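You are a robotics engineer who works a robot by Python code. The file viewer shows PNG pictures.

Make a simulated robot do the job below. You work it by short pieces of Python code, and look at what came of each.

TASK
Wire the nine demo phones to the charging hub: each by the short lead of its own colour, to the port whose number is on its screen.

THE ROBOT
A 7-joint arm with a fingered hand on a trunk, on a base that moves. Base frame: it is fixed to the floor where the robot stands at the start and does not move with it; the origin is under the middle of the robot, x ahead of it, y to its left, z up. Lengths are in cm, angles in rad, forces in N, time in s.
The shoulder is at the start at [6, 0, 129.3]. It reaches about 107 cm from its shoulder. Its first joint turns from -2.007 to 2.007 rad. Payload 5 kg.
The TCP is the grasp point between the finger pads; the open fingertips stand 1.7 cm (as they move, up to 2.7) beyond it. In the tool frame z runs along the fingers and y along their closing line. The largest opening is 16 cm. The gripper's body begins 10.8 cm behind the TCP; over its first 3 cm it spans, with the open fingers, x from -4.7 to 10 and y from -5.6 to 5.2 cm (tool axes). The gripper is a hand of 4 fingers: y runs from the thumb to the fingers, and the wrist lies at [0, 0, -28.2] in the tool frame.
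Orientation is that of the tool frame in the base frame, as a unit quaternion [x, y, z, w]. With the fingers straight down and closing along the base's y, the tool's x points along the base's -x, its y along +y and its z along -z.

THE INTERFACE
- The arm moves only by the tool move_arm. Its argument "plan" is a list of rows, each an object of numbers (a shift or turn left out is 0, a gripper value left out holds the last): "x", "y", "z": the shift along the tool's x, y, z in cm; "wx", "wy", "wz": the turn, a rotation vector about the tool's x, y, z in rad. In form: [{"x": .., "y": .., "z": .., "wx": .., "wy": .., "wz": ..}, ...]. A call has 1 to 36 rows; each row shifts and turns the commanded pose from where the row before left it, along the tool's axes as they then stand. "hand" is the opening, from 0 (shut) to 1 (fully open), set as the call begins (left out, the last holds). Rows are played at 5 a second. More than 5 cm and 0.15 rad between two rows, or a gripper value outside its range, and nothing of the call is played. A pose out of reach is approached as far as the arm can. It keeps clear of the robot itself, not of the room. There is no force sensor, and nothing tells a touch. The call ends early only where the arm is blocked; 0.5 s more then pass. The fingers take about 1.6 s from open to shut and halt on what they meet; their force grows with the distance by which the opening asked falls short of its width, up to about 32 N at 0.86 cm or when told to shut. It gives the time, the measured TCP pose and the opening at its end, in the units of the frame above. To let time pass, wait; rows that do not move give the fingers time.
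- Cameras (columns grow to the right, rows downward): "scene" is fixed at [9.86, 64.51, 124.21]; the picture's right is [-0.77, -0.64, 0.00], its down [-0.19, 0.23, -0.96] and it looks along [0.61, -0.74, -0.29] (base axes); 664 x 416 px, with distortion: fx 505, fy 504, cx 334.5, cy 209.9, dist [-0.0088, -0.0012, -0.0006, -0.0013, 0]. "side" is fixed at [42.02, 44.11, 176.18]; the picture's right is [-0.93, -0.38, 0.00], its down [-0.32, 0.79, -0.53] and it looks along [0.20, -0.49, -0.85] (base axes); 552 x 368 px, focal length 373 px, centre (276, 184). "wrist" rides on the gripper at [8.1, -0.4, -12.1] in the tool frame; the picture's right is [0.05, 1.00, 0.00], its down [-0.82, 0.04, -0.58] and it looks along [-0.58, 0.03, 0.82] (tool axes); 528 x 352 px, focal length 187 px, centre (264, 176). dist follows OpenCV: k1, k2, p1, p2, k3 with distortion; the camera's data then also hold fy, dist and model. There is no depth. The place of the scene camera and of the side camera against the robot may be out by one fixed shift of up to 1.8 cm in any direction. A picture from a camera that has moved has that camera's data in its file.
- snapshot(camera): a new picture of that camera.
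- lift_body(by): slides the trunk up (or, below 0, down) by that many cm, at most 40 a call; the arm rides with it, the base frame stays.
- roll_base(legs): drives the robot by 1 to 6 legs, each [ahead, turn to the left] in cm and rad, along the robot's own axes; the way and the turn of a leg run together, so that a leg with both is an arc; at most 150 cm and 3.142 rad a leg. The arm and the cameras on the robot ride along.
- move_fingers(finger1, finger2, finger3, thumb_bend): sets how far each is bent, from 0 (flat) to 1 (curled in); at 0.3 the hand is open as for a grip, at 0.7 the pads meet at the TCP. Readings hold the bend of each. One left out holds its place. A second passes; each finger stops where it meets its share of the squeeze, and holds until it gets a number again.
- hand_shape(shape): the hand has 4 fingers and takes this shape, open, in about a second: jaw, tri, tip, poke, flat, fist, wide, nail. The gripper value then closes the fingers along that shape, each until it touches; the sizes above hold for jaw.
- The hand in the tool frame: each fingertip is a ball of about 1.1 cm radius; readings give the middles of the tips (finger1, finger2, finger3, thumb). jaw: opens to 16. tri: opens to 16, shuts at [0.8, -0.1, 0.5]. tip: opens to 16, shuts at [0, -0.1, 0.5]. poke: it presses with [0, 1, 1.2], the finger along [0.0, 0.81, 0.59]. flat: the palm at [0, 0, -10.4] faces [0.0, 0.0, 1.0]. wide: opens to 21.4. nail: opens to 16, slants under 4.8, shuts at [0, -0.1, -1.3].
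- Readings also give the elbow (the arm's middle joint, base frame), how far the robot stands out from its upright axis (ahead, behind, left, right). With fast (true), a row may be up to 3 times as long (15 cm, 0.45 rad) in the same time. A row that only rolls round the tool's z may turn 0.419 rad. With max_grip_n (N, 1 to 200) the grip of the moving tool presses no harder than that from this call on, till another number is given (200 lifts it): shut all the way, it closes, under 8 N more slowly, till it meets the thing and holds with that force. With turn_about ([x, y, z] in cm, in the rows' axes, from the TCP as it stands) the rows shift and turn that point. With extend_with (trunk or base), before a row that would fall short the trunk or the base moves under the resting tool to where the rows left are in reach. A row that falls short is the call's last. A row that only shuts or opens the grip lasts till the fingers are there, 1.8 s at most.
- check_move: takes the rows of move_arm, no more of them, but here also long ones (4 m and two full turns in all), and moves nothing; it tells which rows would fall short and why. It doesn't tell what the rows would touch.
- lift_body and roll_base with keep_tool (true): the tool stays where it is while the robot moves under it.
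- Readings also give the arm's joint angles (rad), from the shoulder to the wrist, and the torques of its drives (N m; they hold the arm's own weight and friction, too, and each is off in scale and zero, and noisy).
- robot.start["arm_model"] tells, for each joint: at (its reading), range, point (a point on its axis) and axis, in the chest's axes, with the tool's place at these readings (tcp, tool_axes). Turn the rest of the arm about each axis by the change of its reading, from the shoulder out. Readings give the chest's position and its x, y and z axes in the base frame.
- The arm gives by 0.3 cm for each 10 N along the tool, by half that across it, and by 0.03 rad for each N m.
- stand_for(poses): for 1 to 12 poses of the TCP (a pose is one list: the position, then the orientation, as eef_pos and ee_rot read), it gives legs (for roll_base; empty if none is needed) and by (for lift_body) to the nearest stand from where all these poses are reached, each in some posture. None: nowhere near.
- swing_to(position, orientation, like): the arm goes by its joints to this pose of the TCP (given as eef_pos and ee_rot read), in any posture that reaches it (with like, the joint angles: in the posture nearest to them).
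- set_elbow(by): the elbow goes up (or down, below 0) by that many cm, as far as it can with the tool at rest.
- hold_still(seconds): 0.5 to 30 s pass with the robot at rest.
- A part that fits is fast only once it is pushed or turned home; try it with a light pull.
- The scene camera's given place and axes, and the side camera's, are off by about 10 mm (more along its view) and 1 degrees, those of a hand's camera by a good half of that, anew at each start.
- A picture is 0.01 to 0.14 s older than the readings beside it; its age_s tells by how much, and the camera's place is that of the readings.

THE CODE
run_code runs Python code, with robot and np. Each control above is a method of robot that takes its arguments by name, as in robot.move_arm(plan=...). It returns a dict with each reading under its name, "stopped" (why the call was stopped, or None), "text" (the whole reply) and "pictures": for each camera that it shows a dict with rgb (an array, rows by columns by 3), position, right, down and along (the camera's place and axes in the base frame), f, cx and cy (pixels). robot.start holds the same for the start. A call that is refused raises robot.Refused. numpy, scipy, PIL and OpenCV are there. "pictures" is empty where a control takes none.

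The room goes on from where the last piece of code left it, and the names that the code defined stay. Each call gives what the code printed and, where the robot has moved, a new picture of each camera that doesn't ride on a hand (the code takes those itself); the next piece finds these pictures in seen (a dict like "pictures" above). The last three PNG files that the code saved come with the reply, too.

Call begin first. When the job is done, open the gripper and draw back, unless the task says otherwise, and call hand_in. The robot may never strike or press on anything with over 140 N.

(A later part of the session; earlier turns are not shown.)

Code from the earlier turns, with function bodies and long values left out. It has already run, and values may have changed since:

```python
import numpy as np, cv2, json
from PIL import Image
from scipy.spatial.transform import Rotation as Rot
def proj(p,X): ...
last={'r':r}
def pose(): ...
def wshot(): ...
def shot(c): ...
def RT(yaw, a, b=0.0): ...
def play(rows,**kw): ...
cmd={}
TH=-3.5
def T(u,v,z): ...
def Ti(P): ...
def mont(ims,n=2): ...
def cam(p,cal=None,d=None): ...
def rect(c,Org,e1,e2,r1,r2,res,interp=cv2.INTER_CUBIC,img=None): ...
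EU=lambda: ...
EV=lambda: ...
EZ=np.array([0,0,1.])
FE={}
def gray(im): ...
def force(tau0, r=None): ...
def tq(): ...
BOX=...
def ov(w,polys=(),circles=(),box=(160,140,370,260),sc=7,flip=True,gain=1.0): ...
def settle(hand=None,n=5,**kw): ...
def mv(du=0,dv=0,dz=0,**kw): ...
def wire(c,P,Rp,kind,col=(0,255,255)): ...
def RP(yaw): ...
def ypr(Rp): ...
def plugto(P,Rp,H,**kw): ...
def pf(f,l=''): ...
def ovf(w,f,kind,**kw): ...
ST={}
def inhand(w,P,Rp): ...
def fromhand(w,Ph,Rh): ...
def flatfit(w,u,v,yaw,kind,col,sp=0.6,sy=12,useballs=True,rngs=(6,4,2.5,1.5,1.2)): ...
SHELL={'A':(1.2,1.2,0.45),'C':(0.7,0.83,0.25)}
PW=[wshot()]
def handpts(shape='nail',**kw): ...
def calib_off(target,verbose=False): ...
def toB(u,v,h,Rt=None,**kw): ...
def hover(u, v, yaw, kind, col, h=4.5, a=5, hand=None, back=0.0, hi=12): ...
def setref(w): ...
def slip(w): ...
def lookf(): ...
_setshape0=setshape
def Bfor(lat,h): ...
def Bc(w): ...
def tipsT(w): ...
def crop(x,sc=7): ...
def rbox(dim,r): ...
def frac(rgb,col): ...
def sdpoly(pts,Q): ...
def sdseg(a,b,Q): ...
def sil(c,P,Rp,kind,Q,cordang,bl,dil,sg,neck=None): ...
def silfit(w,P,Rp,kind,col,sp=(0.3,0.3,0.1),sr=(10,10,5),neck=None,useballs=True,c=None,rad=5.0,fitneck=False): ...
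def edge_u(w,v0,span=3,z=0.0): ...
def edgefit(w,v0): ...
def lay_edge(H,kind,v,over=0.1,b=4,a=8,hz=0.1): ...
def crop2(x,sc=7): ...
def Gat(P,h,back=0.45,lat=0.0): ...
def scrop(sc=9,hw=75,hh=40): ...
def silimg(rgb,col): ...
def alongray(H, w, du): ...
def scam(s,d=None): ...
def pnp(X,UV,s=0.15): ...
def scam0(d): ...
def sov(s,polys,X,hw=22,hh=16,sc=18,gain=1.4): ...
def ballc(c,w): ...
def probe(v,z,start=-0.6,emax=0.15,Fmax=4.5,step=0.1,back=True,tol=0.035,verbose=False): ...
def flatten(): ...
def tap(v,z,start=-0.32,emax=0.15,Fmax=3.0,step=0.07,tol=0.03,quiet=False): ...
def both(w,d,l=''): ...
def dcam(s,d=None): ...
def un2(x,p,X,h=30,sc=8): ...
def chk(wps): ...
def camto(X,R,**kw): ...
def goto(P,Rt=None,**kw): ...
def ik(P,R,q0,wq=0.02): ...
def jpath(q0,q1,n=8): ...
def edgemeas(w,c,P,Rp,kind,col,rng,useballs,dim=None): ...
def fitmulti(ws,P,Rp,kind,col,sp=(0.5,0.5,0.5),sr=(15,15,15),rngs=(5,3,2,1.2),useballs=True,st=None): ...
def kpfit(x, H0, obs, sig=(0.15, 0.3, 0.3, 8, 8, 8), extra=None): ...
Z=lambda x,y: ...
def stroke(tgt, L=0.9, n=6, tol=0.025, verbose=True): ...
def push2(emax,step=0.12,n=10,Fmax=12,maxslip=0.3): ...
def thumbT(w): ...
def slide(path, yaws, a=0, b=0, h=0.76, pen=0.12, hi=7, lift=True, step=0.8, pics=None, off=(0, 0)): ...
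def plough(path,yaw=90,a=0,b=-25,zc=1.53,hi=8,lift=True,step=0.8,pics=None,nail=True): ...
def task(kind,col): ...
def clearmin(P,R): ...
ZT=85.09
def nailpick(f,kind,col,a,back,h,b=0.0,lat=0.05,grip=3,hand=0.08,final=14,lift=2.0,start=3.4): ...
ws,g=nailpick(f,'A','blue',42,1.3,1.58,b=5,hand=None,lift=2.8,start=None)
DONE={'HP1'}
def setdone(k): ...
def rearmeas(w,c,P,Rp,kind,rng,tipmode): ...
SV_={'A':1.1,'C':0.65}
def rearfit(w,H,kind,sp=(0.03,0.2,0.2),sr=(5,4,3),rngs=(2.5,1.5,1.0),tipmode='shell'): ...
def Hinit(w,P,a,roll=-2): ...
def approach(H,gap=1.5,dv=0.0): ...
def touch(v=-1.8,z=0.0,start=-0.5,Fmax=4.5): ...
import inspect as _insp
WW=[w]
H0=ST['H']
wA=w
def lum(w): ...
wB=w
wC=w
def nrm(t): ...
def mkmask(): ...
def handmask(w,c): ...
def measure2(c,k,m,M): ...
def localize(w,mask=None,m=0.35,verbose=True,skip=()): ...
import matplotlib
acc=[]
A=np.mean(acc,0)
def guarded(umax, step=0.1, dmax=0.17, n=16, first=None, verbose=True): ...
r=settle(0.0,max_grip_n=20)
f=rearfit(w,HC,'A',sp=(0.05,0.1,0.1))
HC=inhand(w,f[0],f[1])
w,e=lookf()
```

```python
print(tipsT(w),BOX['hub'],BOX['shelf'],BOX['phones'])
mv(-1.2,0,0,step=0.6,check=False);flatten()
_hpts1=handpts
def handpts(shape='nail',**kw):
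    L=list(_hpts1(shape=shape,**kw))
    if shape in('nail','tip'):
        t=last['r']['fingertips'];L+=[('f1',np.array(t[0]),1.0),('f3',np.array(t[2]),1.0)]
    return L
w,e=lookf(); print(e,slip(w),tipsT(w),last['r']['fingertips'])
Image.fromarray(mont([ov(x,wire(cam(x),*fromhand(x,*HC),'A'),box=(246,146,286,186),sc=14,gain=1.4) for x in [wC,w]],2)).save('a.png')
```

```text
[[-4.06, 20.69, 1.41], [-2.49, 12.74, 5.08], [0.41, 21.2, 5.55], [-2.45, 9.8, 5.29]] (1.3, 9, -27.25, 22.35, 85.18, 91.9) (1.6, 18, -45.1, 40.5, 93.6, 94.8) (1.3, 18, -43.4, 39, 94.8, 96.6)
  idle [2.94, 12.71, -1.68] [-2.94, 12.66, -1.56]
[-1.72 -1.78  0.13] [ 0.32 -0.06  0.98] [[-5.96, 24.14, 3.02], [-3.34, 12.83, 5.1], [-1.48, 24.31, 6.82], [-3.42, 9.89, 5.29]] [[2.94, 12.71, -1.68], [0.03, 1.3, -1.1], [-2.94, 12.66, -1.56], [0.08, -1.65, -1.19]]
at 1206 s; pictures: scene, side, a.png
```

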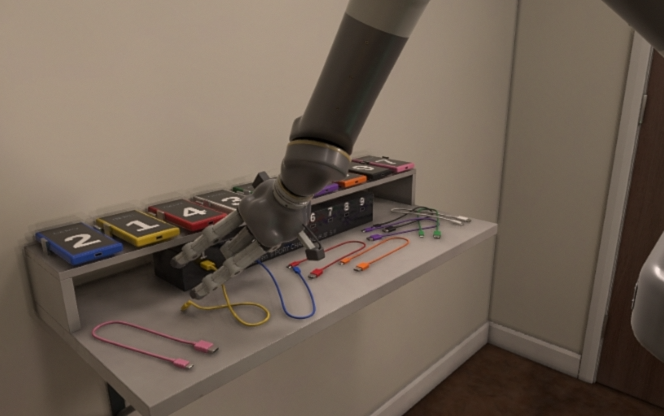

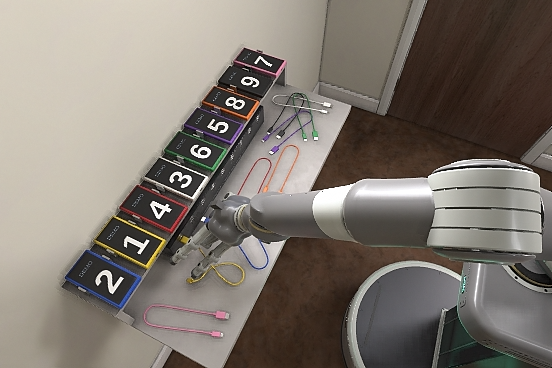

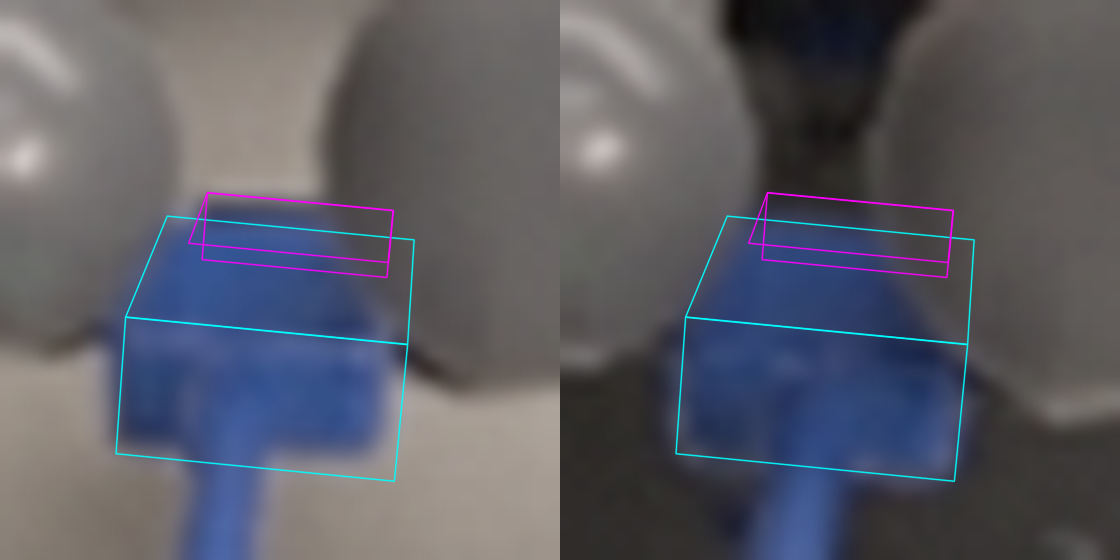

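```python
setref(w)
stroke((-0.7,-1.5,0),n=2,tol=0.1);why,L=guarded(1.0);print(tipsT(ST['w']))
mv(-0.8,0,0,step=0.4);w,e=lookf();print(e,slip(w))
```

```text
stroke [-0.64 -1.61  0.08] 8
  stroke [-0.66 -1.48 -0.05] 8
   blocked [u v z lag slip F] [-0.62 -1.40 -0.07|0.06 0.02 2] [-0.58 -1.40 -0.08|0.12 0.00 4] [-0.39 -1.42 -0.13|0.03 0.00 1] [-0.36 -1.42 -0.06|0.11 0.02 2] [-0.33 -1.46 -0.08|0.17 0.02 1] [-0.13 -1.53 -0.11|0.07 0.01 1] [-0.14 -1.52 -0.10|0.19 -0.00 6]
[[-4.39, 24.41, 2.8], [-1.76, 13.1, 4.88], [0.1, 24.57, 6.6], [-1.84, 10.16, 5.06]]
[-0.72 -1.4  -0.1 ] [0.3  0.08 0.98]
at 1215 s; pictures: scene, side
```

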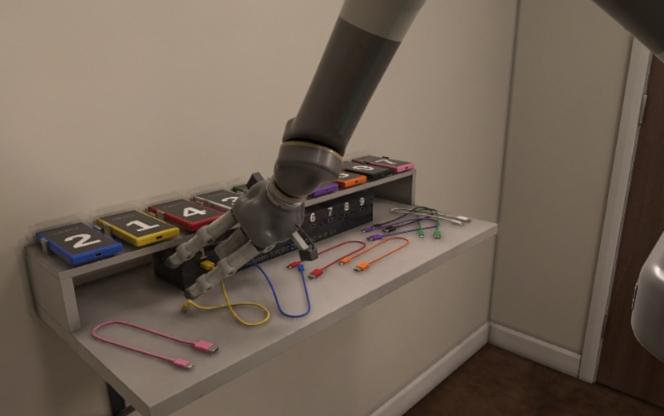

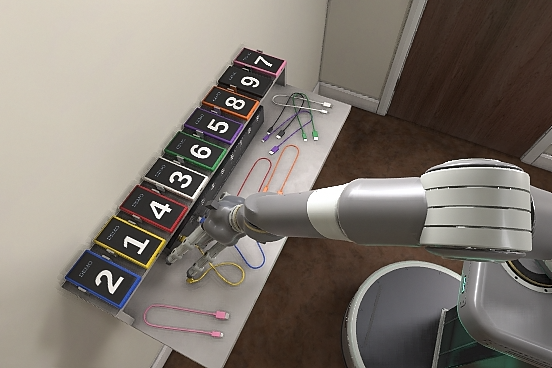

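```python
def jab(tgt,L=0.9,verbose=True,k=(1,1,1)):
    # one whole stroke from the present (free) place; aims with the running bias ST['bias']; returns to its start
    tgt=np.array(tgt,float);P=ST['Pc']+T(*tgt)-T(0,0,0)
    goto(P-L*EU(),step=1.0,check=False);t0=tq();goto(P,step=0.3,pad=1,check=False);w,e=lookf();F=force(t0);s_=slip(w)
    if verbose: print('  jab',tgt.round(2),'->',e.round(2),'slip',s_[:2].round(2),'F',F.round(0),ST['nloc'])
    return e,F,s_
def jabinit():
    w,e=lookf();ST['Pc']=cmd['P']-(T(*e)-T(0,0,0))
def jabfix(tgt,e,g=(0.6,0.6,0.6)): ST['Pc']=ST['Pc']+T(*((np.array(tgt)-e)*g))-T(0,0,0)
jabinit()
for i in range(2):
    t=(-0.45,-1.5,0);e,F,s_=jab(t);jabfix(t,e,(1,1,1) if i==0 else (.5,.5,.5))
for u in [-0.3,-0.15,0,0.15,0.3,0.45]:
    e,F,s_=jab((u,-1.5,0))
    if u-e[0]>0.2 or abs(s_[1])>0.5: break
mv(-0.9,0,0,step=0.5)
```

```text
jab [-0.45 -1.5   0.  ] -> [-0.52 -1.6  -0.05] slip [0.25 0.07] F [2. 0. 0.] 7
  jab [-0.45 -1.5   0.  ] -> [-0.5  -1.43 -0.  ] slip [0.27 0.07] F [ 1.  1. -1.] 8
  jab [-0.3 -1.5  0. ] -> [-0.28 -1.55  0.01] slip [0.29 0.1 ] F [2. 0. 0.] 8
  jab [-0.15 -1.5   0.  ] -> [-0.12 -1.51  0.15] slip [0.3 0.1] F [ 3. -0.  0.] 8
  jab [ 0.  -1.5  0. ] -> [-0.12 -1.45  0.06] slip [0.45 0.14] F [ 9.  0. -1.] 8
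  jab [ 0.15 -1.5   0.  ] -> [ 0.02 -1.42  0.11] slip [ 0.63 -0.26] F [2. 0. 1.] 8
  jab [ 0.3 -1.5  0. ] -> [ 0.22 -1.48  0.07] slip [ 1.21 -1.11] F [ 2. -0.  1.] 8
at 1228 s; pictures: scene, side
```

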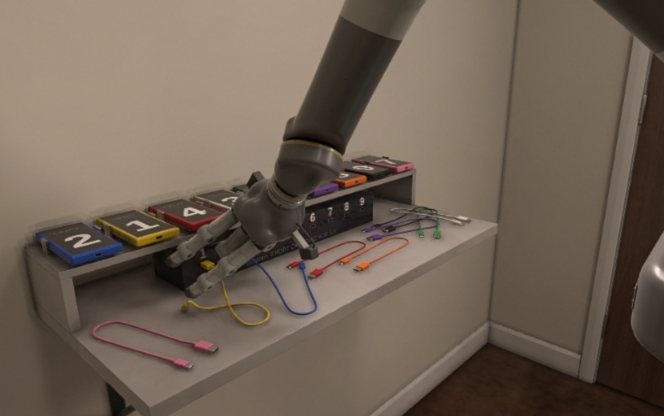

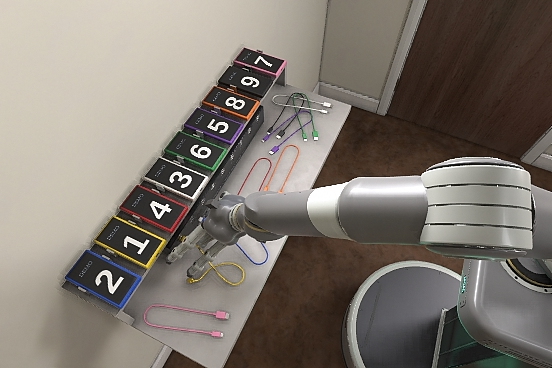

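```python
import time
R0_=cmd['R'];Pc=cmd['P'].copy()-0.3*EU();tipH=HC[0]+HC[1].apply([2.0,0,0])
def strk(P,R,d,rv,step=0.3,pad=1,rstep=0.012):
    Rs=Rot.from_rotvec(np.radians(rv[0]*EU()+rv[1]*EV()+rv[2]*EZ))*R;Ps=P+R.apply(tipH)-Rs.apply(tipH)+d[0]*EU()+d[1]*EV()+d[2]*EZ
    goto(Ps,Rs,step=1.0,check=False);q0=np.array(last['r']['joint angles']);goto(P,R,step=step,rstep=rstep,pad=pad,check=False);return np.degrees(np.array(last['r']['joint angles'])-q0)
t_=time.time()
for nm,d,rv,st in [('plain .9',(-0.9,0,0),(0,0,0),0.3),('plain 2',(-2,0,0),(0,0,0),0.5),('rot',(-1.2,0,0),(1.5,1.5,1.5),0.3)]:
    E=[]
    for i in range(6):
        dq=strk(Pc,R0_,d,rv,st);w,e=lookf();E.append(e)
    E=np.array(E);print(nm,'dq',dq.round(2),'mean',E[1:].mean(0).round(3),'sd',E[1:].std(0).round(3));print(E.round(2).tolist())
print(time.time()-t_)
```

```text
plain .9 dq [ 1.43  0.8   1.09 -1.78 -0.8   0.92 -0.23] mean [-0.81 -1.48  0.15] sd [0.05 0.04 0.06]
[[-0.91, -1.44, 0.2], [-0.73, -1.5, 0.13], [-0.87, -1.51, 0.24], [-0.81, -1.45, 0.09], [-0.78, -1.51, 0.2], [-0.86, -1.42, 0.09]]
plain 2 dq [ 2.98  0.57  2.29 -3.38 -1.83  2.23 -0.74] mean [-0.7  -1.47 -0.02] sd [0.04 0.06 0.06]
[[-0.74, -1.41, -0.05], [-0.74, -1.53, 0.06], [-0.72, -1.4, -0.06], [-0.65, -1.52, 0.03], [-0.75, -1.49, -0.12], [-0.66, -1.4, -0.03]]
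rot dq [-3.72  2.92 -3.95 -1.89  2.35  0.4   0.74] mean [-0.7  -1.38 -0.02] sd [0.01 0.01 0.1 ]
[[-0.75, -1.31, -0.08], [-0.69, -1.37, -0.08], [-0.71, -1.37, 0.03], [-0.68, -1.38, 0.12], [-0.7, -1.39, 0.0], [-0.7, -1.41, -0.17]]
91.40496730804443
at 1267 s; pictures: scene, side
```

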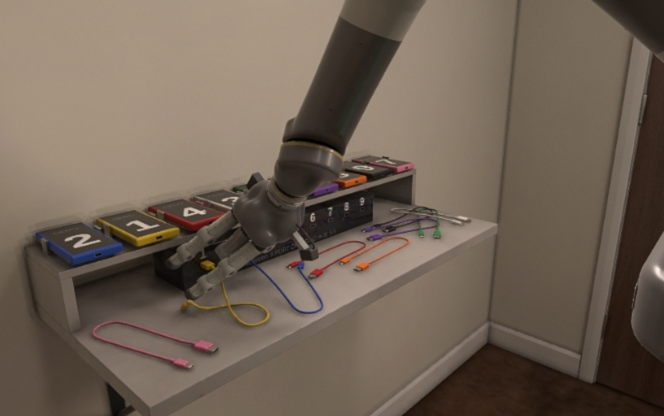

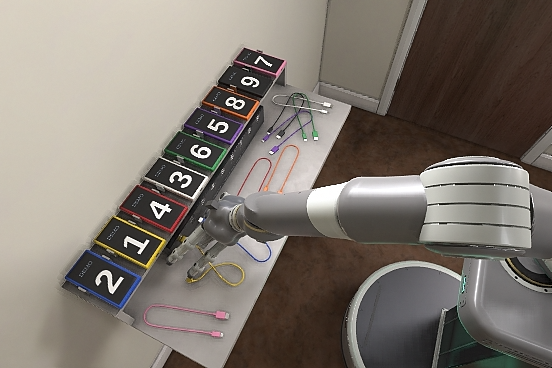

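```python
print([k for k in last['r'].keys()])
for nm,d,rv,st in [('rot2',(-1.2,0,0),(1.5,-2,1.5),0.3),('rot3',(-1.2,0,0),(0,3,0),0.3)]:
    E=[]
    for i in range(6):
        dq=strk(Pc,R0_,d,rv,st,rstep=0.015);w,e=lookf();E.append(e);r=last['r'];print(e.round(2),np.round(r['chest position'],2) if 'chest position' in r else [r[k] for k in r if 'chest' in k][0],np.degrees(r['joint angles']).round(2),Ti(pose()[0]).round(2))
    E=np.array(E);print(nm,'dq',dq.round(2),'mean',E[1:].mean(0).round(3),'sd',E[1:].std(0).round(3))
```

```text
['stopped', 'text', 'clock', 'eef_pos', 'ee_rot', 'gripper_width', 'shape', 'bend', 'fingertips', 'joint angles', 'joint torques', 'elbow', "joints allow a turn about the tool's z of", 'trunk travel left (down, up)', 'robot x, y, heading', 'stands out', 'chest position', 'chest axes', 'pictures']
[-0.63 -1.37  0.04] [  0.     0.08 115.47] [-40.39  46.81 -31.63 106.23 -20.8   -6.99 -38.22] [-1.55 11.87 89.26]
[-0.6  -1.39 -0.05] [  0.     0.1  115.47] [-40.62  46.93 -31.91 106.23 -20.68  -7.28 -37.87] [-1.29 11.88 89.32]
[-0.51 -1.42 -0.1 ] [  0.     0.09 115.47] [-40.62  47.1  -31.91 106.23 -20.8   -7.62 -37.82] [-1.27 11.99 89.27]
[-0.56 -1.44  0.11] [  0.01   0.09 115.47] [-40.51  46.7  -31.8  106.23 -21.2   -7.22 -37.82] [-1.35 11.94 89.5 ]
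[-0.51 -1.26  0.08] [ -0.01   0.11 115.47] [-40.68  46.93 -31.91 106.11 -21.08  -7.39 -37.59] [-1.3  12.03 89.31]
[-0.62 -1.27  0.1 ] [ -0.01   0.12 115.47] [-41.08  46.98 -32.31 106.23 -20.91  -7.28 -37.3 ] [-1.46 12.04 89.3 ]
rot2 dq [ 1.55  0.4   1.78 -3.78 -2.69  6.7  -0.8 ] mean [-0.56 -1.35  0.03] sd [0.05 0.07 0.09]
[-0.58 -1.27 -0.02] [  0.     0.1  115.47] [-40.79  46.98 -31.91 105.88 -21.43  -6.7  -37.3 ] [-1.33 12.03 89.25]
[-0.54 -1.33 -0.04] [  0.01   0.08 115.47] [-40.28  46.81 -31.51 105.83 -21.89  -6.42 -37.3 ] [-1.29 11.91 89.32]
[-0.57 -1.34  0.04] [ -0.02   0.1  115.47] [-40.39  46.7  -31.63 106.   -22.    -6.59 -37.13] [-1.46 12.01 89.29]
[-0.65 -1.38  0.05] [  0.01   0.09 115.47] [-40.39  46.7  -31.68 106.11 -22.12  -6.7  -36.9 ] [-1.52 12.01 89.26]
[-0.64 -1.28 -0.01] [  0.     0.09 115.47] [-40.79  46.93 -31.91 106.   -22.12  -6.7  -36.61] [-1.35 12.03 89.34]
[-0.63 -1.35 -0.04] [ -0.01   0.11 115.47] [-40.91  46.93 -32.03 106.   -22.17  -6.82 -36.38] [-1.5  12.15 89.14]
rot3 dq [-4.01  2.92 -5.04 -0.23  3.55 -4.64  2.23] mean [-0.61 -1.34 -0.  ] sd [0.04 0.03 0.04]
at 1292 s; pictures: scene, side
```

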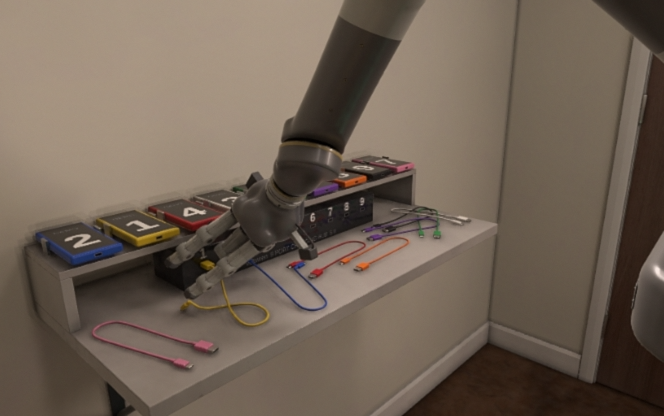

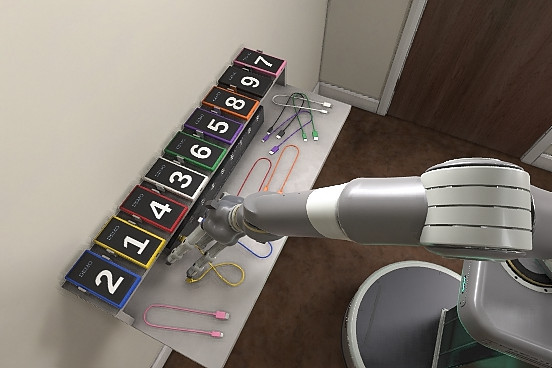

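```python
def shiftH(H,dx): return (H[0]+H[1].apply([dx,0,0]),H[1])
def brightfit(H,kind,u,v,h=1.8,pitch=14,sp=(0.05,0.15,0.15),show=True,yaw=0,**kw):
    plugto(T(u,v,ZT+h),RP(yaw)*Rot.from_euler('y',pitch,degrees=True),H,step=1.2,rstep=0.08,pad=1);w=wshot();localize(w,skip=DONE,verbose=False)
    f=rearfit(w,H,kind,sp=sp,**kw);pf(f);c=cam(w);ST['wb']=w
    if show: Image.fromarray(mont([ov(w,[],box=(246,146,286,186),sc=12,gain=1.4),ov(lum(w),[],box=(246,146,286,186),sc=12,gain=1.4),ov(w,wire(c,f[0],f[1],kind),box=(246,146,286,186),sc=12,gain=1.4)],3)).save('z1.png')
    return inhand(w,f[0],f[1])
mv(-3,1.5,0,step=1.5)
HD=brightfit(shiftH(HC,0.13-0.35),'A',-9,13.1,h=2.4);print(HD[0],last['r']['fingertips'])
```

```text
edges {'left': (-0.01, 6), 'right': (-0.0, 6), 'botL': (-0.0, 3), 'botR': (0.11, 3), 'topL': (0.13, 6), 'topR': (-0.28, 4), 'rearL': (-0.8, 5), 'rearR': (-0.44, 5), 'tip': (-0.0, 6)}
 [-8.64 13.43 87.47] [ 0.09 -9.2  -2.94] rms 0.39 n 44 dx [-0.    0.09 -0.17 -2.98 -4.98 -0.21]
[ 0.58 -0.04  0.19] [[2.94, 12.71, -1.68], [-0.02, 1.29, -1.18], [-2.94, 12.66, -1.56], [-0.05, -1.51, -1.26]]
at 1294 s; pictures: scene, side, z1.png
```

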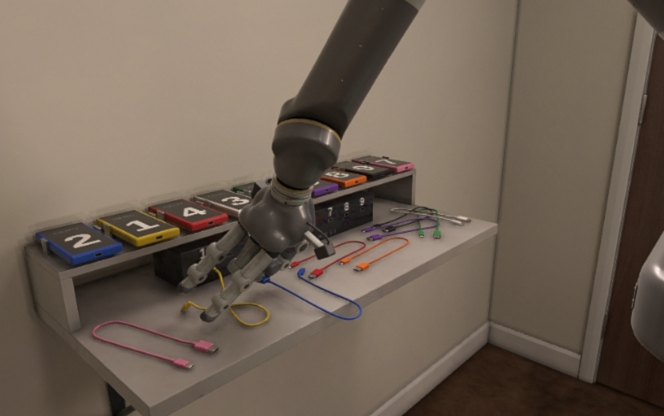

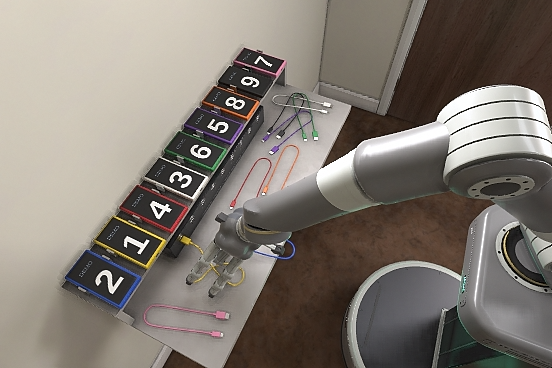

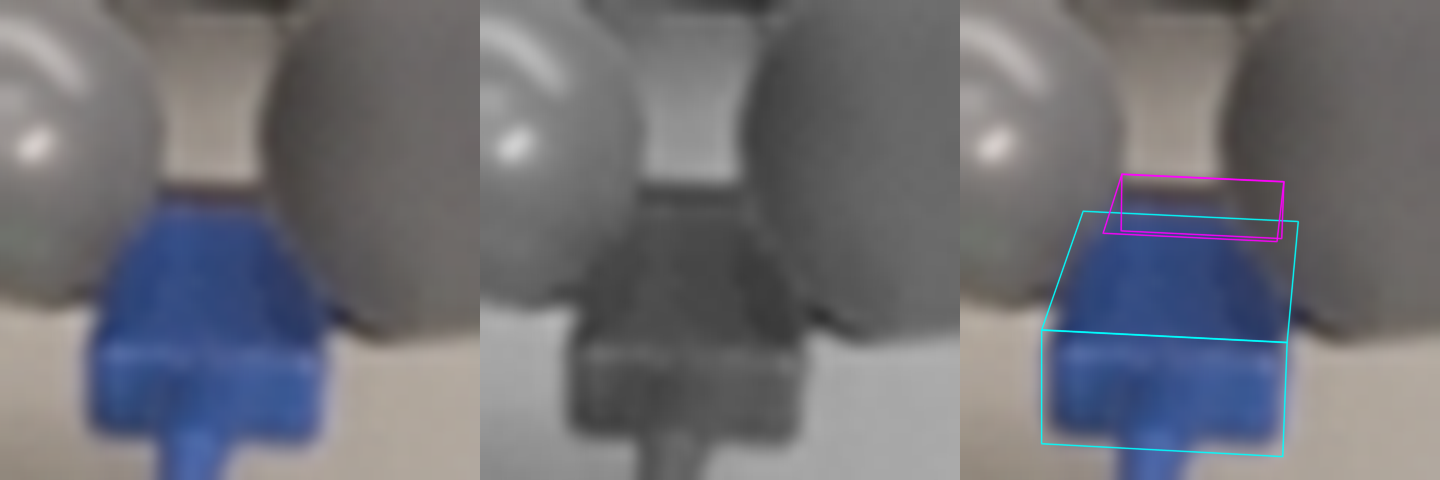

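```python
def guarded(umax,step=0.1,n=16,first=None,verbose=True,Fb=5.5,smax=0.1):
    e0=ST['e'].copy();t0=tq();tot=0;L=[];PW.clear();PW.append(ST['w']);ST['t0']=t0;why='n';prev=e0[0];s0=slip(ST['w'])[1]
    for i in range(n):
        st=first if (i==0 and first) else step
        mv(st,0,0,check=False,step=0.35);tot+=st;w,e=lookf();s_=slip(w);F=force(t0);PW.append(w)
        sl=(s_[1]-s0)/ST['pxcm'];lag=tot-(e[0]-e0[0]);L.append((e[0],e[1],e[2],lag,sl,F[0]));adv=e[0]-prev;prev=e[0]
        if not abs(sl)<smax: why='slip';break
        if e[0]>umax: why='far';break
        if (F[0]>Fb and adv<st-0.05) or lag>0.27 or F[0]>Fb+3: why='blocked';break
    if verbose: print('  ',why,' '.join('[%.2f %.2f %.2f|%.2f %.2f %.0f]'%l for l in L))
    return why,np.array(L)
def goe(tgt,L=0.9):
    w,e=lookf();d=np.array(tgt)-e;mv(d[0]-L,d[1],d[2],step=1.0,check=False);mv(L,0,0,step=0.3,pad=1,check=False);return lookf()
def flattouch(v=-1.5,z=0,start=-0.6,n=2):
    D=[]
    for i in range(n):
        goe((start,v,z));why,L=guarded(0.8);D.append(L[-1,0]-max(0,L[-1,4]));mv(-0.6,0,0,step=0.4,check=False);start=D[-1]-0.3
    print('  d0',np.round(D,2));return D
plugto(T(-7,13.1,ZT+3.6),RP(0),HD,step=1.0,rstep=0.08)
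approach(HD,gap=1.2,dv=-1.5);D=flattouch();print(tipsT(ST['w']))
```

```text
tool b,a,yaw [ 0.2 36.6  0.6]
  at [-0.71 -1.24  0.08] 7 [ 0.29 -0.21 -0.12]
   slip [-0.69 -1.50 0.01|-0.04 0.00 0] [-0.52 -1.47 -0.03|-0.11 0.00 -0] [-0.48 -1.54 -0.00|-0.05 0.00 -0] [-0.41 -1.56 0.06|-0.02 -0.00 -0] [-0.26 -1.55 0.04|-0.07 0.00 -2] [-0.15 -1.58 0.11|-0.09 0.00 0] [0.02 -1.61 0.07|-0.15 0.00 -2] [0.06 -1.60 0.06|-0.09 -0.01 1] [0.08 -1.56 0.06|-0.01 -0.03 5] [0.09 -1.55 0.06|0.08 -0.05 1] [0.09 -1.57 0.03|0.17 -0.05 4] [0.26 -1.58 -0.03|0.11 0.05 4] [0.33 -1.57 -0.03|0.14 0.05 5] [0.46 -1.52 0.02|0.11 0.06 4] [0.62 -1.49 0.04|0.05 0.31 2]
   blocked [0.04 -1.51 0.01|-0.06 0.00 2] [0.06 -1.51 -0.00|0.02 0.01 -0] [0.20 -1.50 0.01|-0.02 0.00 0] [0.22 -1.50 -0.01|0.06 0.00 -0] [0.35 -1.49 -0.01|0.04 -0.00 1] [0.41 -1.51 -0.01|0.07 0.00 0] [0.53 -1.53 0.03|0.06 -0.00 1] [0.59 -1.52 0.00|0.09 0.00 4] [0.66 -1.51 -0.03|0.13 0.02 3] [0.66 -1.51 -0.03|0.22 0.02 9]
  d0 [0.31 0.65]
[[-3.57, 24.28, 3.93], [-0.6, 12.93, 5.28], [1.26, 24.06, 7.38], [-0.6, 10.12, 5.4]]
at 1314 s; pictures: scene, side
```

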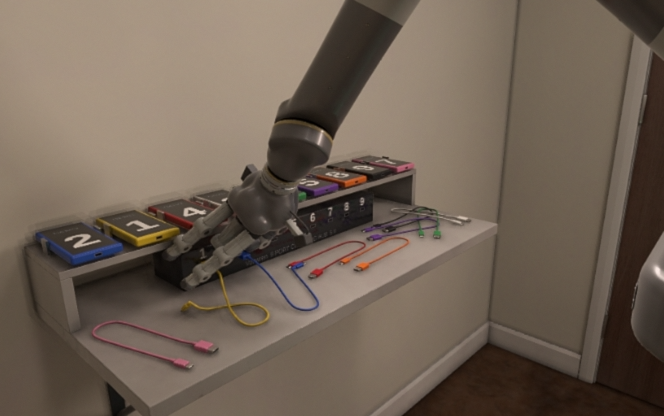

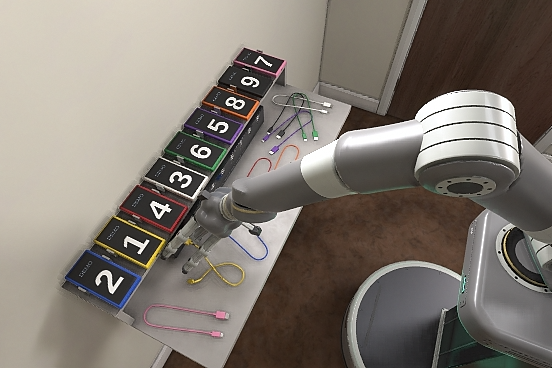

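```python
mv(-2.5,1.0,0,step=0.8,check=False,pad=1);w,e=lookf();print(np.degrees(last['r']['joint angles']).round(1),last['r']['fingertips'],slip(w))
s=shot('scene');P,Rq=fromhand(w,*shiftH(HD,-0.65))
Image.fromarray(np.hstack([ov(ST['wb'],[],box=(246,140,286,186),sc=12,gain=1.4),ov(w,[],box=(246,140,286,186),sc=12,gain=1.4),sov(s,lambda c:wire(c,P,Rq,'A'),P,hh=23,hw=23,sc=12)])).save('a.png')
```

```text
[-30.4  42.  -19.6 105.4 -28.4  -0.1 -39.4] [[2.94, 12.71, -1.68], [-0.03, 1.3, -1.13], [-3.07, 12.62, -1.66], [-0.05, -1.51, -1.26]] [ 2.07 -2.59  0.94]
at 1315 s; pictures: scene, side, a.png
```

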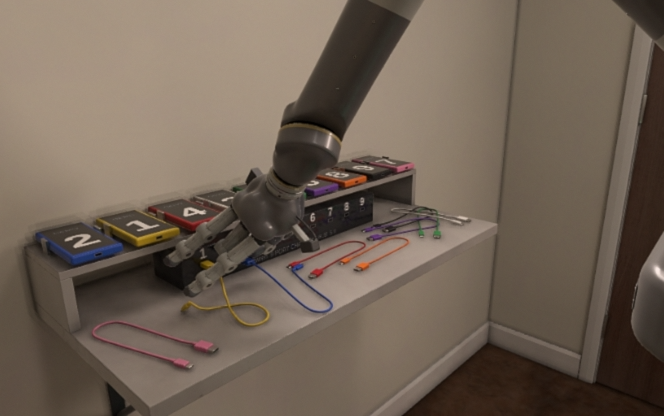

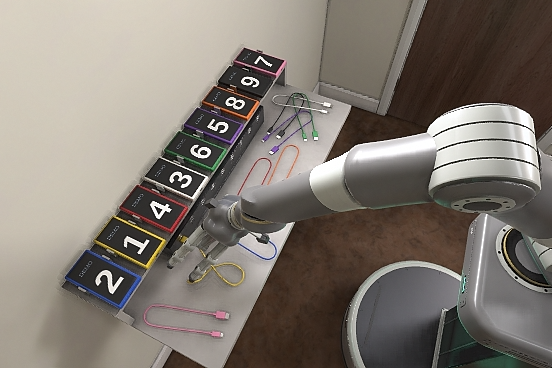

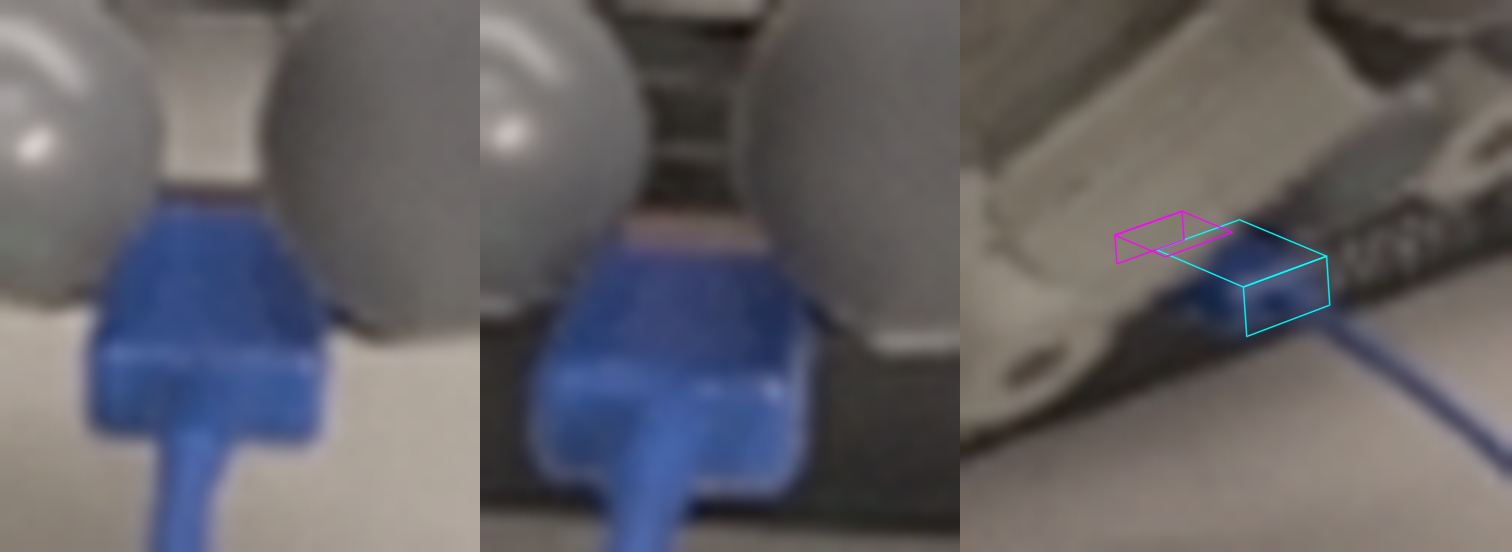

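```python
for x in ws: print(x['tips'].tolist(),tipsT(x))
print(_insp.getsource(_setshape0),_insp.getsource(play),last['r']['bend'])
```

```text
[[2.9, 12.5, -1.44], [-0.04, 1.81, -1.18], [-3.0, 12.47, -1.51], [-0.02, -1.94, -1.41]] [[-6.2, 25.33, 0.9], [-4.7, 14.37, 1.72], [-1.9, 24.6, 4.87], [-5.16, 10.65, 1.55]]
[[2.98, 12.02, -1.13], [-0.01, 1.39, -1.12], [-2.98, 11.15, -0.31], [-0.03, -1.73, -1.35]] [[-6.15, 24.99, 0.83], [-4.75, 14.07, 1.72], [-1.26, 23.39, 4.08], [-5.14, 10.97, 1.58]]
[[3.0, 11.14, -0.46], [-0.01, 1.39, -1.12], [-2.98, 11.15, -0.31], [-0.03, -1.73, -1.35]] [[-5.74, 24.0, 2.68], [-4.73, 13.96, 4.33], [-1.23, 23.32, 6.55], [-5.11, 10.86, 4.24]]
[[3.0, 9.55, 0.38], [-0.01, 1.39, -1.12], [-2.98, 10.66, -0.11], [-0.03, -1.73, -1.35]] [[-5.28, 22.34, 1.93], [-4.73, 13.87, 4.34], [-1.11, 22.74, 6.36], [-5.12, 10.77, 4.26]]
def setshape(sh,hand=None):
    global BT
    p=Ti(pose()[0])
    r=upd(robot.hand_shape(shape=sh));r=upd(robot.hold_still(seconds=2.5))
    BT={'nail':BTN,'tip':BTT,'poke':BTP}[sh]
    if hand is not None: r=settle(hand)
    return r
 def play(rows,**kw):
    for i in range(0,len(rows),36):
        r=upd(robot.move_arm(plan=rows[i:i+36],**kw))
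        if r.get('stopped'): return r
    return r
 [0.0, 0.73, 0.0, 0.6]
at 1315 s; pictures: none, as the robot has not moved
```

```python
Hn=shiftH(HD,-0.6);w=wshot();localize(w,skip=DONE,verbose=False);f=rearfit(w,Hn,'A',sp=(0.1,0.3,0.3),sr=(6,6,8),rngs=(4,2.5,1.5));pf(f);Hn=inhand(w,f[0],f[1])
mv(-2,0,0,step=1.5);toB(-7.5,11,3.2,RT(TH,36,3),step=1.2,pad=1);w=calib_off(None);print(Ti(fromhand(w,*Hn)[0])-[0,0,ZT],ypr(fromhand(w,*Hn)[1]),tipsT(w))
dz=Ti(fromhand(w,*Hn)[0])[2]-ZT-0.38-0.05;mv(0,0,-dz,step=0.5,pad=1);w=calib_off(None);print(tipsT(w));Pd,Rd=fromhand(w,*Hn)
settle(0.14);mv(-0.5,0,2.5,step=0.8,pad=1);w=calib_off(None)
f=flatfit(w,*Ti(Pd)[:2],ypr(Rd)[0],'A','any');pf(f)
Image.fromarray(np.hstack([np.array(Image.fromarray(w['rgb'][::-1,::-1]).resize((900,600))),cv2.resize(ovf(w,f,'A',gain=1.4,sc=10),(600,600))])).save('a.png')
```

```text
edges {'left': (-0.73, 6), 'right': (-0.8, 6), 'botL': (-1.09, 3), 'botR': (0.21, 3), 'topL': (-0.14, 9), 'topR': (-0.34, 8), 'rearL': (0.15, 5), 'rearR': (1.11, 5), 'tip': (0.0, 10)}
 [-3.82 12.78 89.01] [ 4.69  0.31 -4.29] rms 0.67 n 55 dx [-0.12  0.1  -0.02 -4.23 -0.73  4.37]
[-8.06 11.19  1.92] [ 3.72 -0.09 -1.26] [[-10.35, 23.81, 2.72], [-7.62, 12.34, 3.42], [-5.46, 23.53, 6.21], [-7.68, 9.53, 3.39]]
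[[-10.21, 23.83, 1.15], [-7.48, 12.37, 1.87], [-5.32, 23.57, 4.64], [-7.53, 9.56, 1.84]]
 [-7.69 11.24 85.47] [-1.45  0.   -0.  ] rms 0.27 n 55 dx [ 0.22  0.01 -0.   -0.   -0.   -5.21]
at 1322 s; pictures: scene, side, a.png
```

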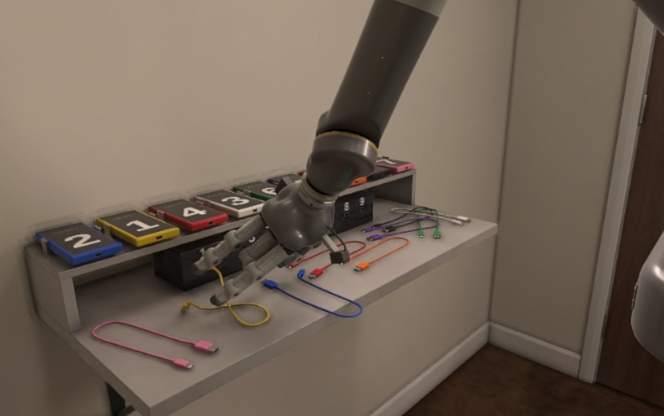

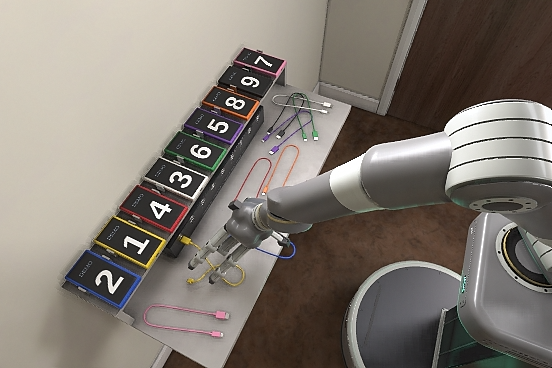

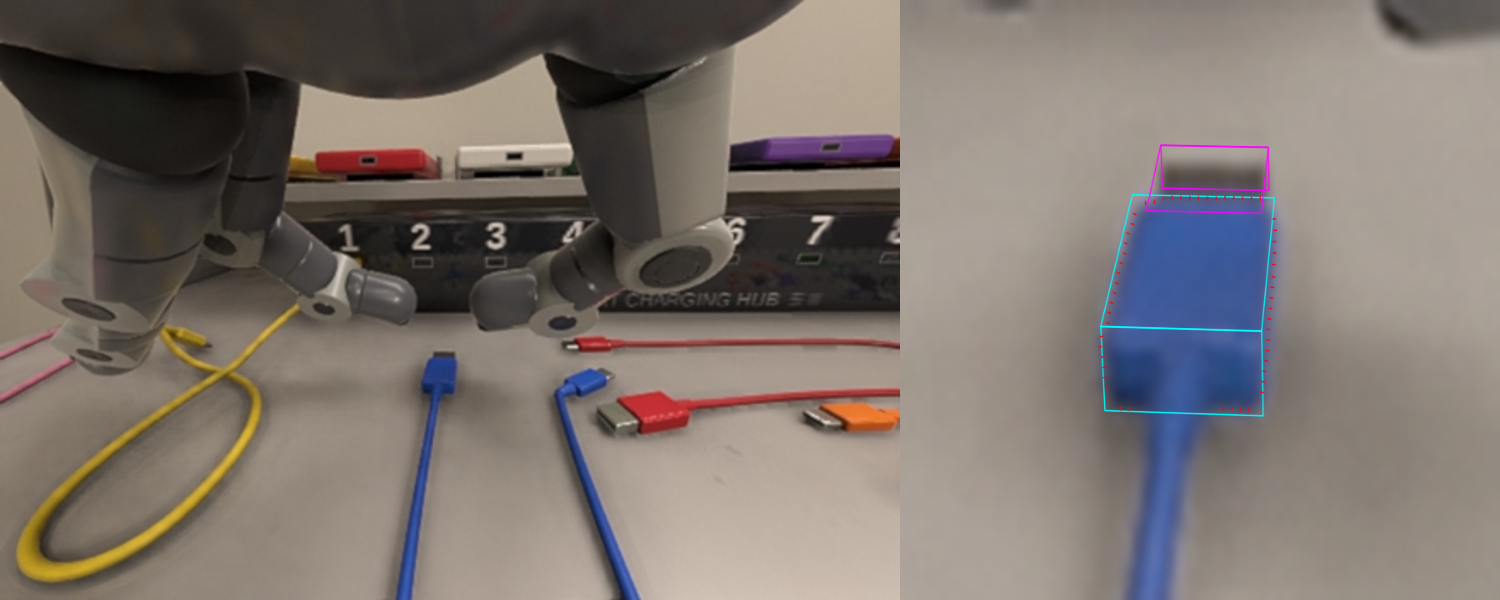

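```python
fb=f;ims=[]
toB(-7.5,7,4.0,RT(TH,36,3),step=2)
for (u,v,h,a) in [(-6.0,4.0,3.0,30),(-9.0,4.0,2.6,8)]:
    toB(u,v,h,RT(TH,a,3),step=1.5,pad=1);w=calib_off(None);g=flatfit(w,-10.3,2.7,102,'A','any');pf(g);c=cam(w);uu,vv=np.int32(proj(c,g[0]+g[1].apply([0.5,0,0])))
    bx=(uu-36,vv-22,uu+36,vv+22);ims+= [ov(w,[],box=bx,sc=11,gain=1.2),ov(w,wire(c,g[0],g[1],'A'),box=bx,sc=11,gain=1.2)]
Image.fromarray(mont(ims,2)).save('a.png')
```

```text
[-10.13   2.64  85.47] [104.84   0.     0.01] rms 0.56 n 72 dx [-0.1  -0.15 -0.    0.01 -0.    2.84]
 [-10.08   2.56  85.47] [104.95  -0.     0.  ] rms 0.44 n 53 dx [-0.18 -0.18 -0.    0.    0.    2.95]
at 1325 s; pictures: scene, side, a.png
```

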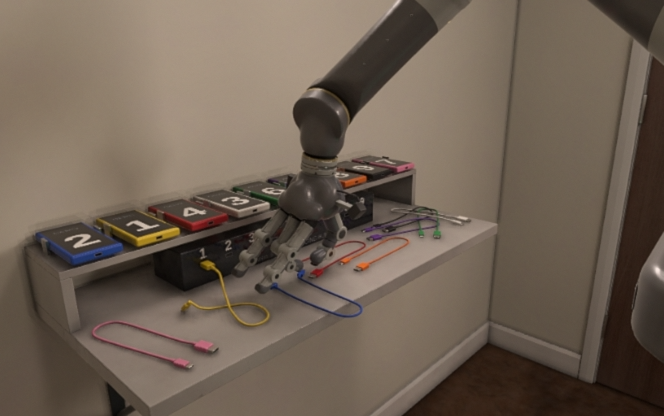

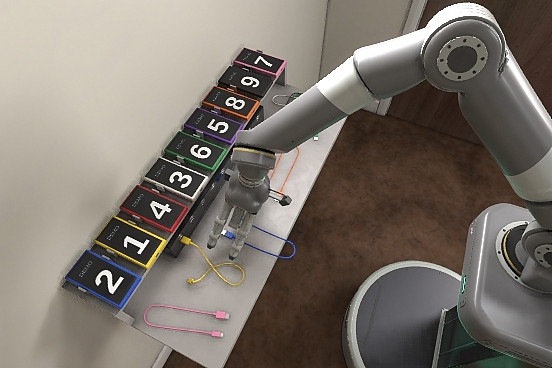

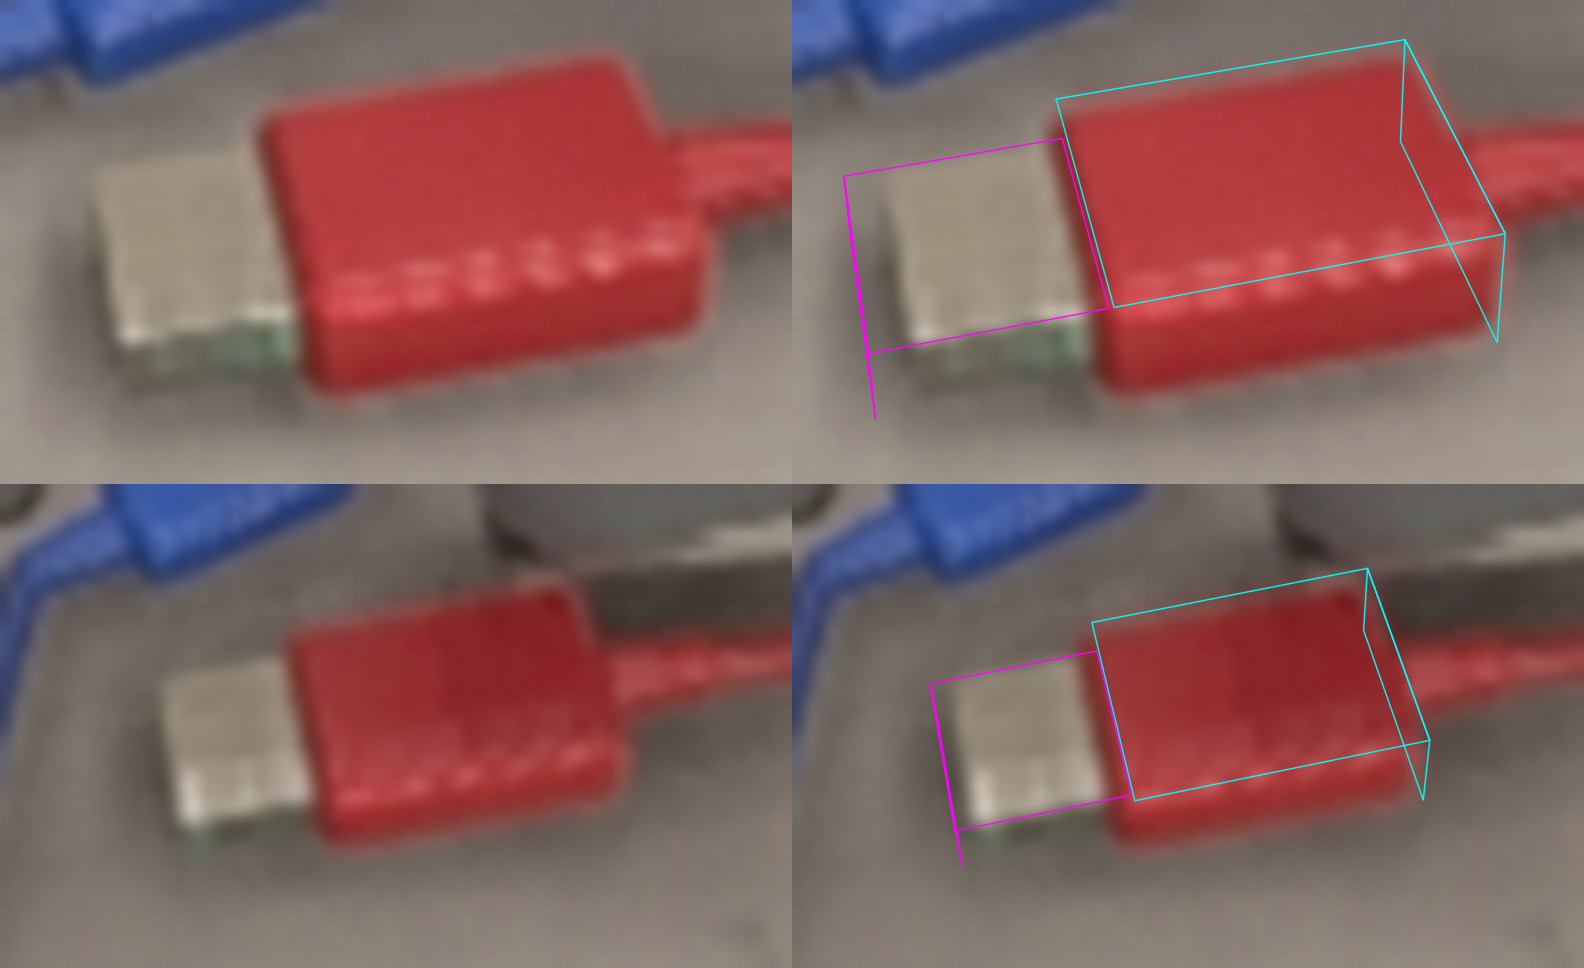

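```python
SV_['A']=0.95;SHELL['A']=(1.0,1.2,0.45)
def pick(kind,col,u,v,yaw,a=42,back=1.2,h=1.48,b=2,final=26,hov=True,f=None,hand=None,lift=1.6,ha=12,hi=8):
    hand=hand or (0.095 if kind=='A' else 0.075)
    if f is None: w,f=hover(u,v,yaw,kind,'any',h=4.2,a=ha,hand=hand,hi=hi)
    ws,g=nailpick(f,kind,col,a,back,h,b=b,hand=hand,lift=lift,final=14,start=3.2)
    if final>14: settle(0.0,max_grip_n=final)
    flatten();H=Hinit(ws[1],g[0],a);ST['ws']=ws;ST['g']=g
    return H,g
task('A','blue')
H,g=pick('A','blue',-7.69,11.24,-1.5)
p=Ti(g[0]);H=brightfit(H,'A',p[0]-1,p[1],h=2.0,sp=(0.08,0.15,0.15));print(H[0],last['r']['fingertips'])
```

```text
hover [-7.69 11.22 85.47] [-1.48  0.    0.  ] rms 0.16 n 58 dx [-0.   -0.    0.    0.   -0.   -0.03]
near [-7.69 11.23 85.5 ] [-1.5   0.01  0.  ] rms 0.48 n 44 dx [ 0.    0.01  0.03  0.   -0.01 -0.02]
Traceback (most recent call last):
  File "code156", line 10, in nailpick
    G=Gat(g[0],h);t0=tq();gotoB(G-OFF['v'],Rg,step=0.35,pad=1)
                          ~~~~~^^^^^^^^^^^^^^^^^^^^^^^^^^^^^^^
  File "code15", line 8, in gotoB
    return goto(np.array(B)-Rt.apply(BT),Rt,**kw)
  File "code130", line 5, in goto
    r=_goto1(P,Rt,**kw);p,R=pose()
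  File "code81", line 21, in goto
    if d<min(-0.15,d0-0.02): raise RuntimeError('would touch %s %.2f at t=%.2f'%(k,d,t))
                             ^^^^^^^^^^^^^^^^^^^^^^^^^^^^^^^^^^^^^^^^^^^^^^^^^^^^^^^^^^^
RuntimeError: would touch f1/table -0.59 at t=1.00
at 1333 s; pictures: scene, side
```

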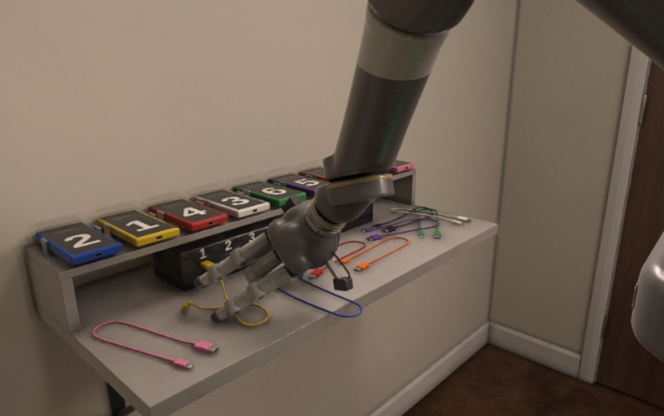

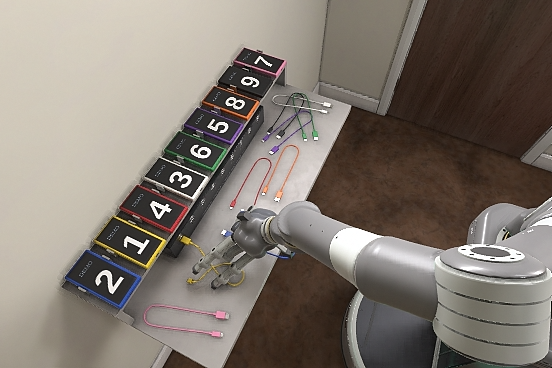

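```python
print(np.degrees(last['r']['joint angles']).round(0),last['r']['elbow'])
mv(0,0,1.0)
H,g=pick('A','blue',0,0,0,a=40,b=6,h=1.52,f=(T(-7.69,11.22,ZT+0.38),RP(-1.5)))
p=Ti(g[0]);H=brightfit(H,'A',p[0]-1,p[1],h=2.0,sp=(0.08,0.15,0.15));print(H[0],last['r']['fingertips'])
```

```text
[-57.  54. -48. 118. -29. -27.  -4.] [26.32, 26.04, 135.8]
near [-7.69 11.2  85.52] [-1.6   0.01  0.  ] rms 0.71 n 45 dx [-0.   -0.02  0.05  0.   -0.01 -0.1 ]
  B err [-0.05 -0.05 -0.01] 13 [ 1.3  -0.16 -1.33]
  closed [0.03, 1.47, -1.25] [-0.02, -1.75, -1.41] [ 1.94 -1.07 -5.55] [[-10.71, 23.58, 0.77], [-8.83, 12.88, 1.7], [-5.67, 22.13, 4.08], [-8.97, 9.66, 1.48]] 14
  held [[3.0, 9.73, 0.23], [-0.06, 1.41, -1.12], [-3.1, 9.42, 0.53], [-0.01, -1.73, -1.4]]
  idle [3.06, 12.58, -1.64] [-3.01, 12.38, -1.36]
  edges {'left': (0.08, 6), 'right': (0.33, 6), 'botL': (-0.0, 3), 'botR': (-0.07, 3), 'topL': (0.57, 2), 'rearL': (0.0, 4), 'rearR': (-0.3, 4), 'tip': (-0.02, 7)}
 [-8.7  11.21 86.99] [-1.41 -6.49  2.57] rms 0.43 n 35 dx [ 0.   -0.08 -0.1   2.79 -7.89 -1.56]
[-0.14 -0.12  0.4 ] [[3.01, 12.39, -1.38], [-0.06, 1.41, -1.12], [-3.03, 12.55, -1.59], [-0.01, -1.73, -1.4]]
at 1350 s; pictures: scene, side, a.png, z1.png
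```

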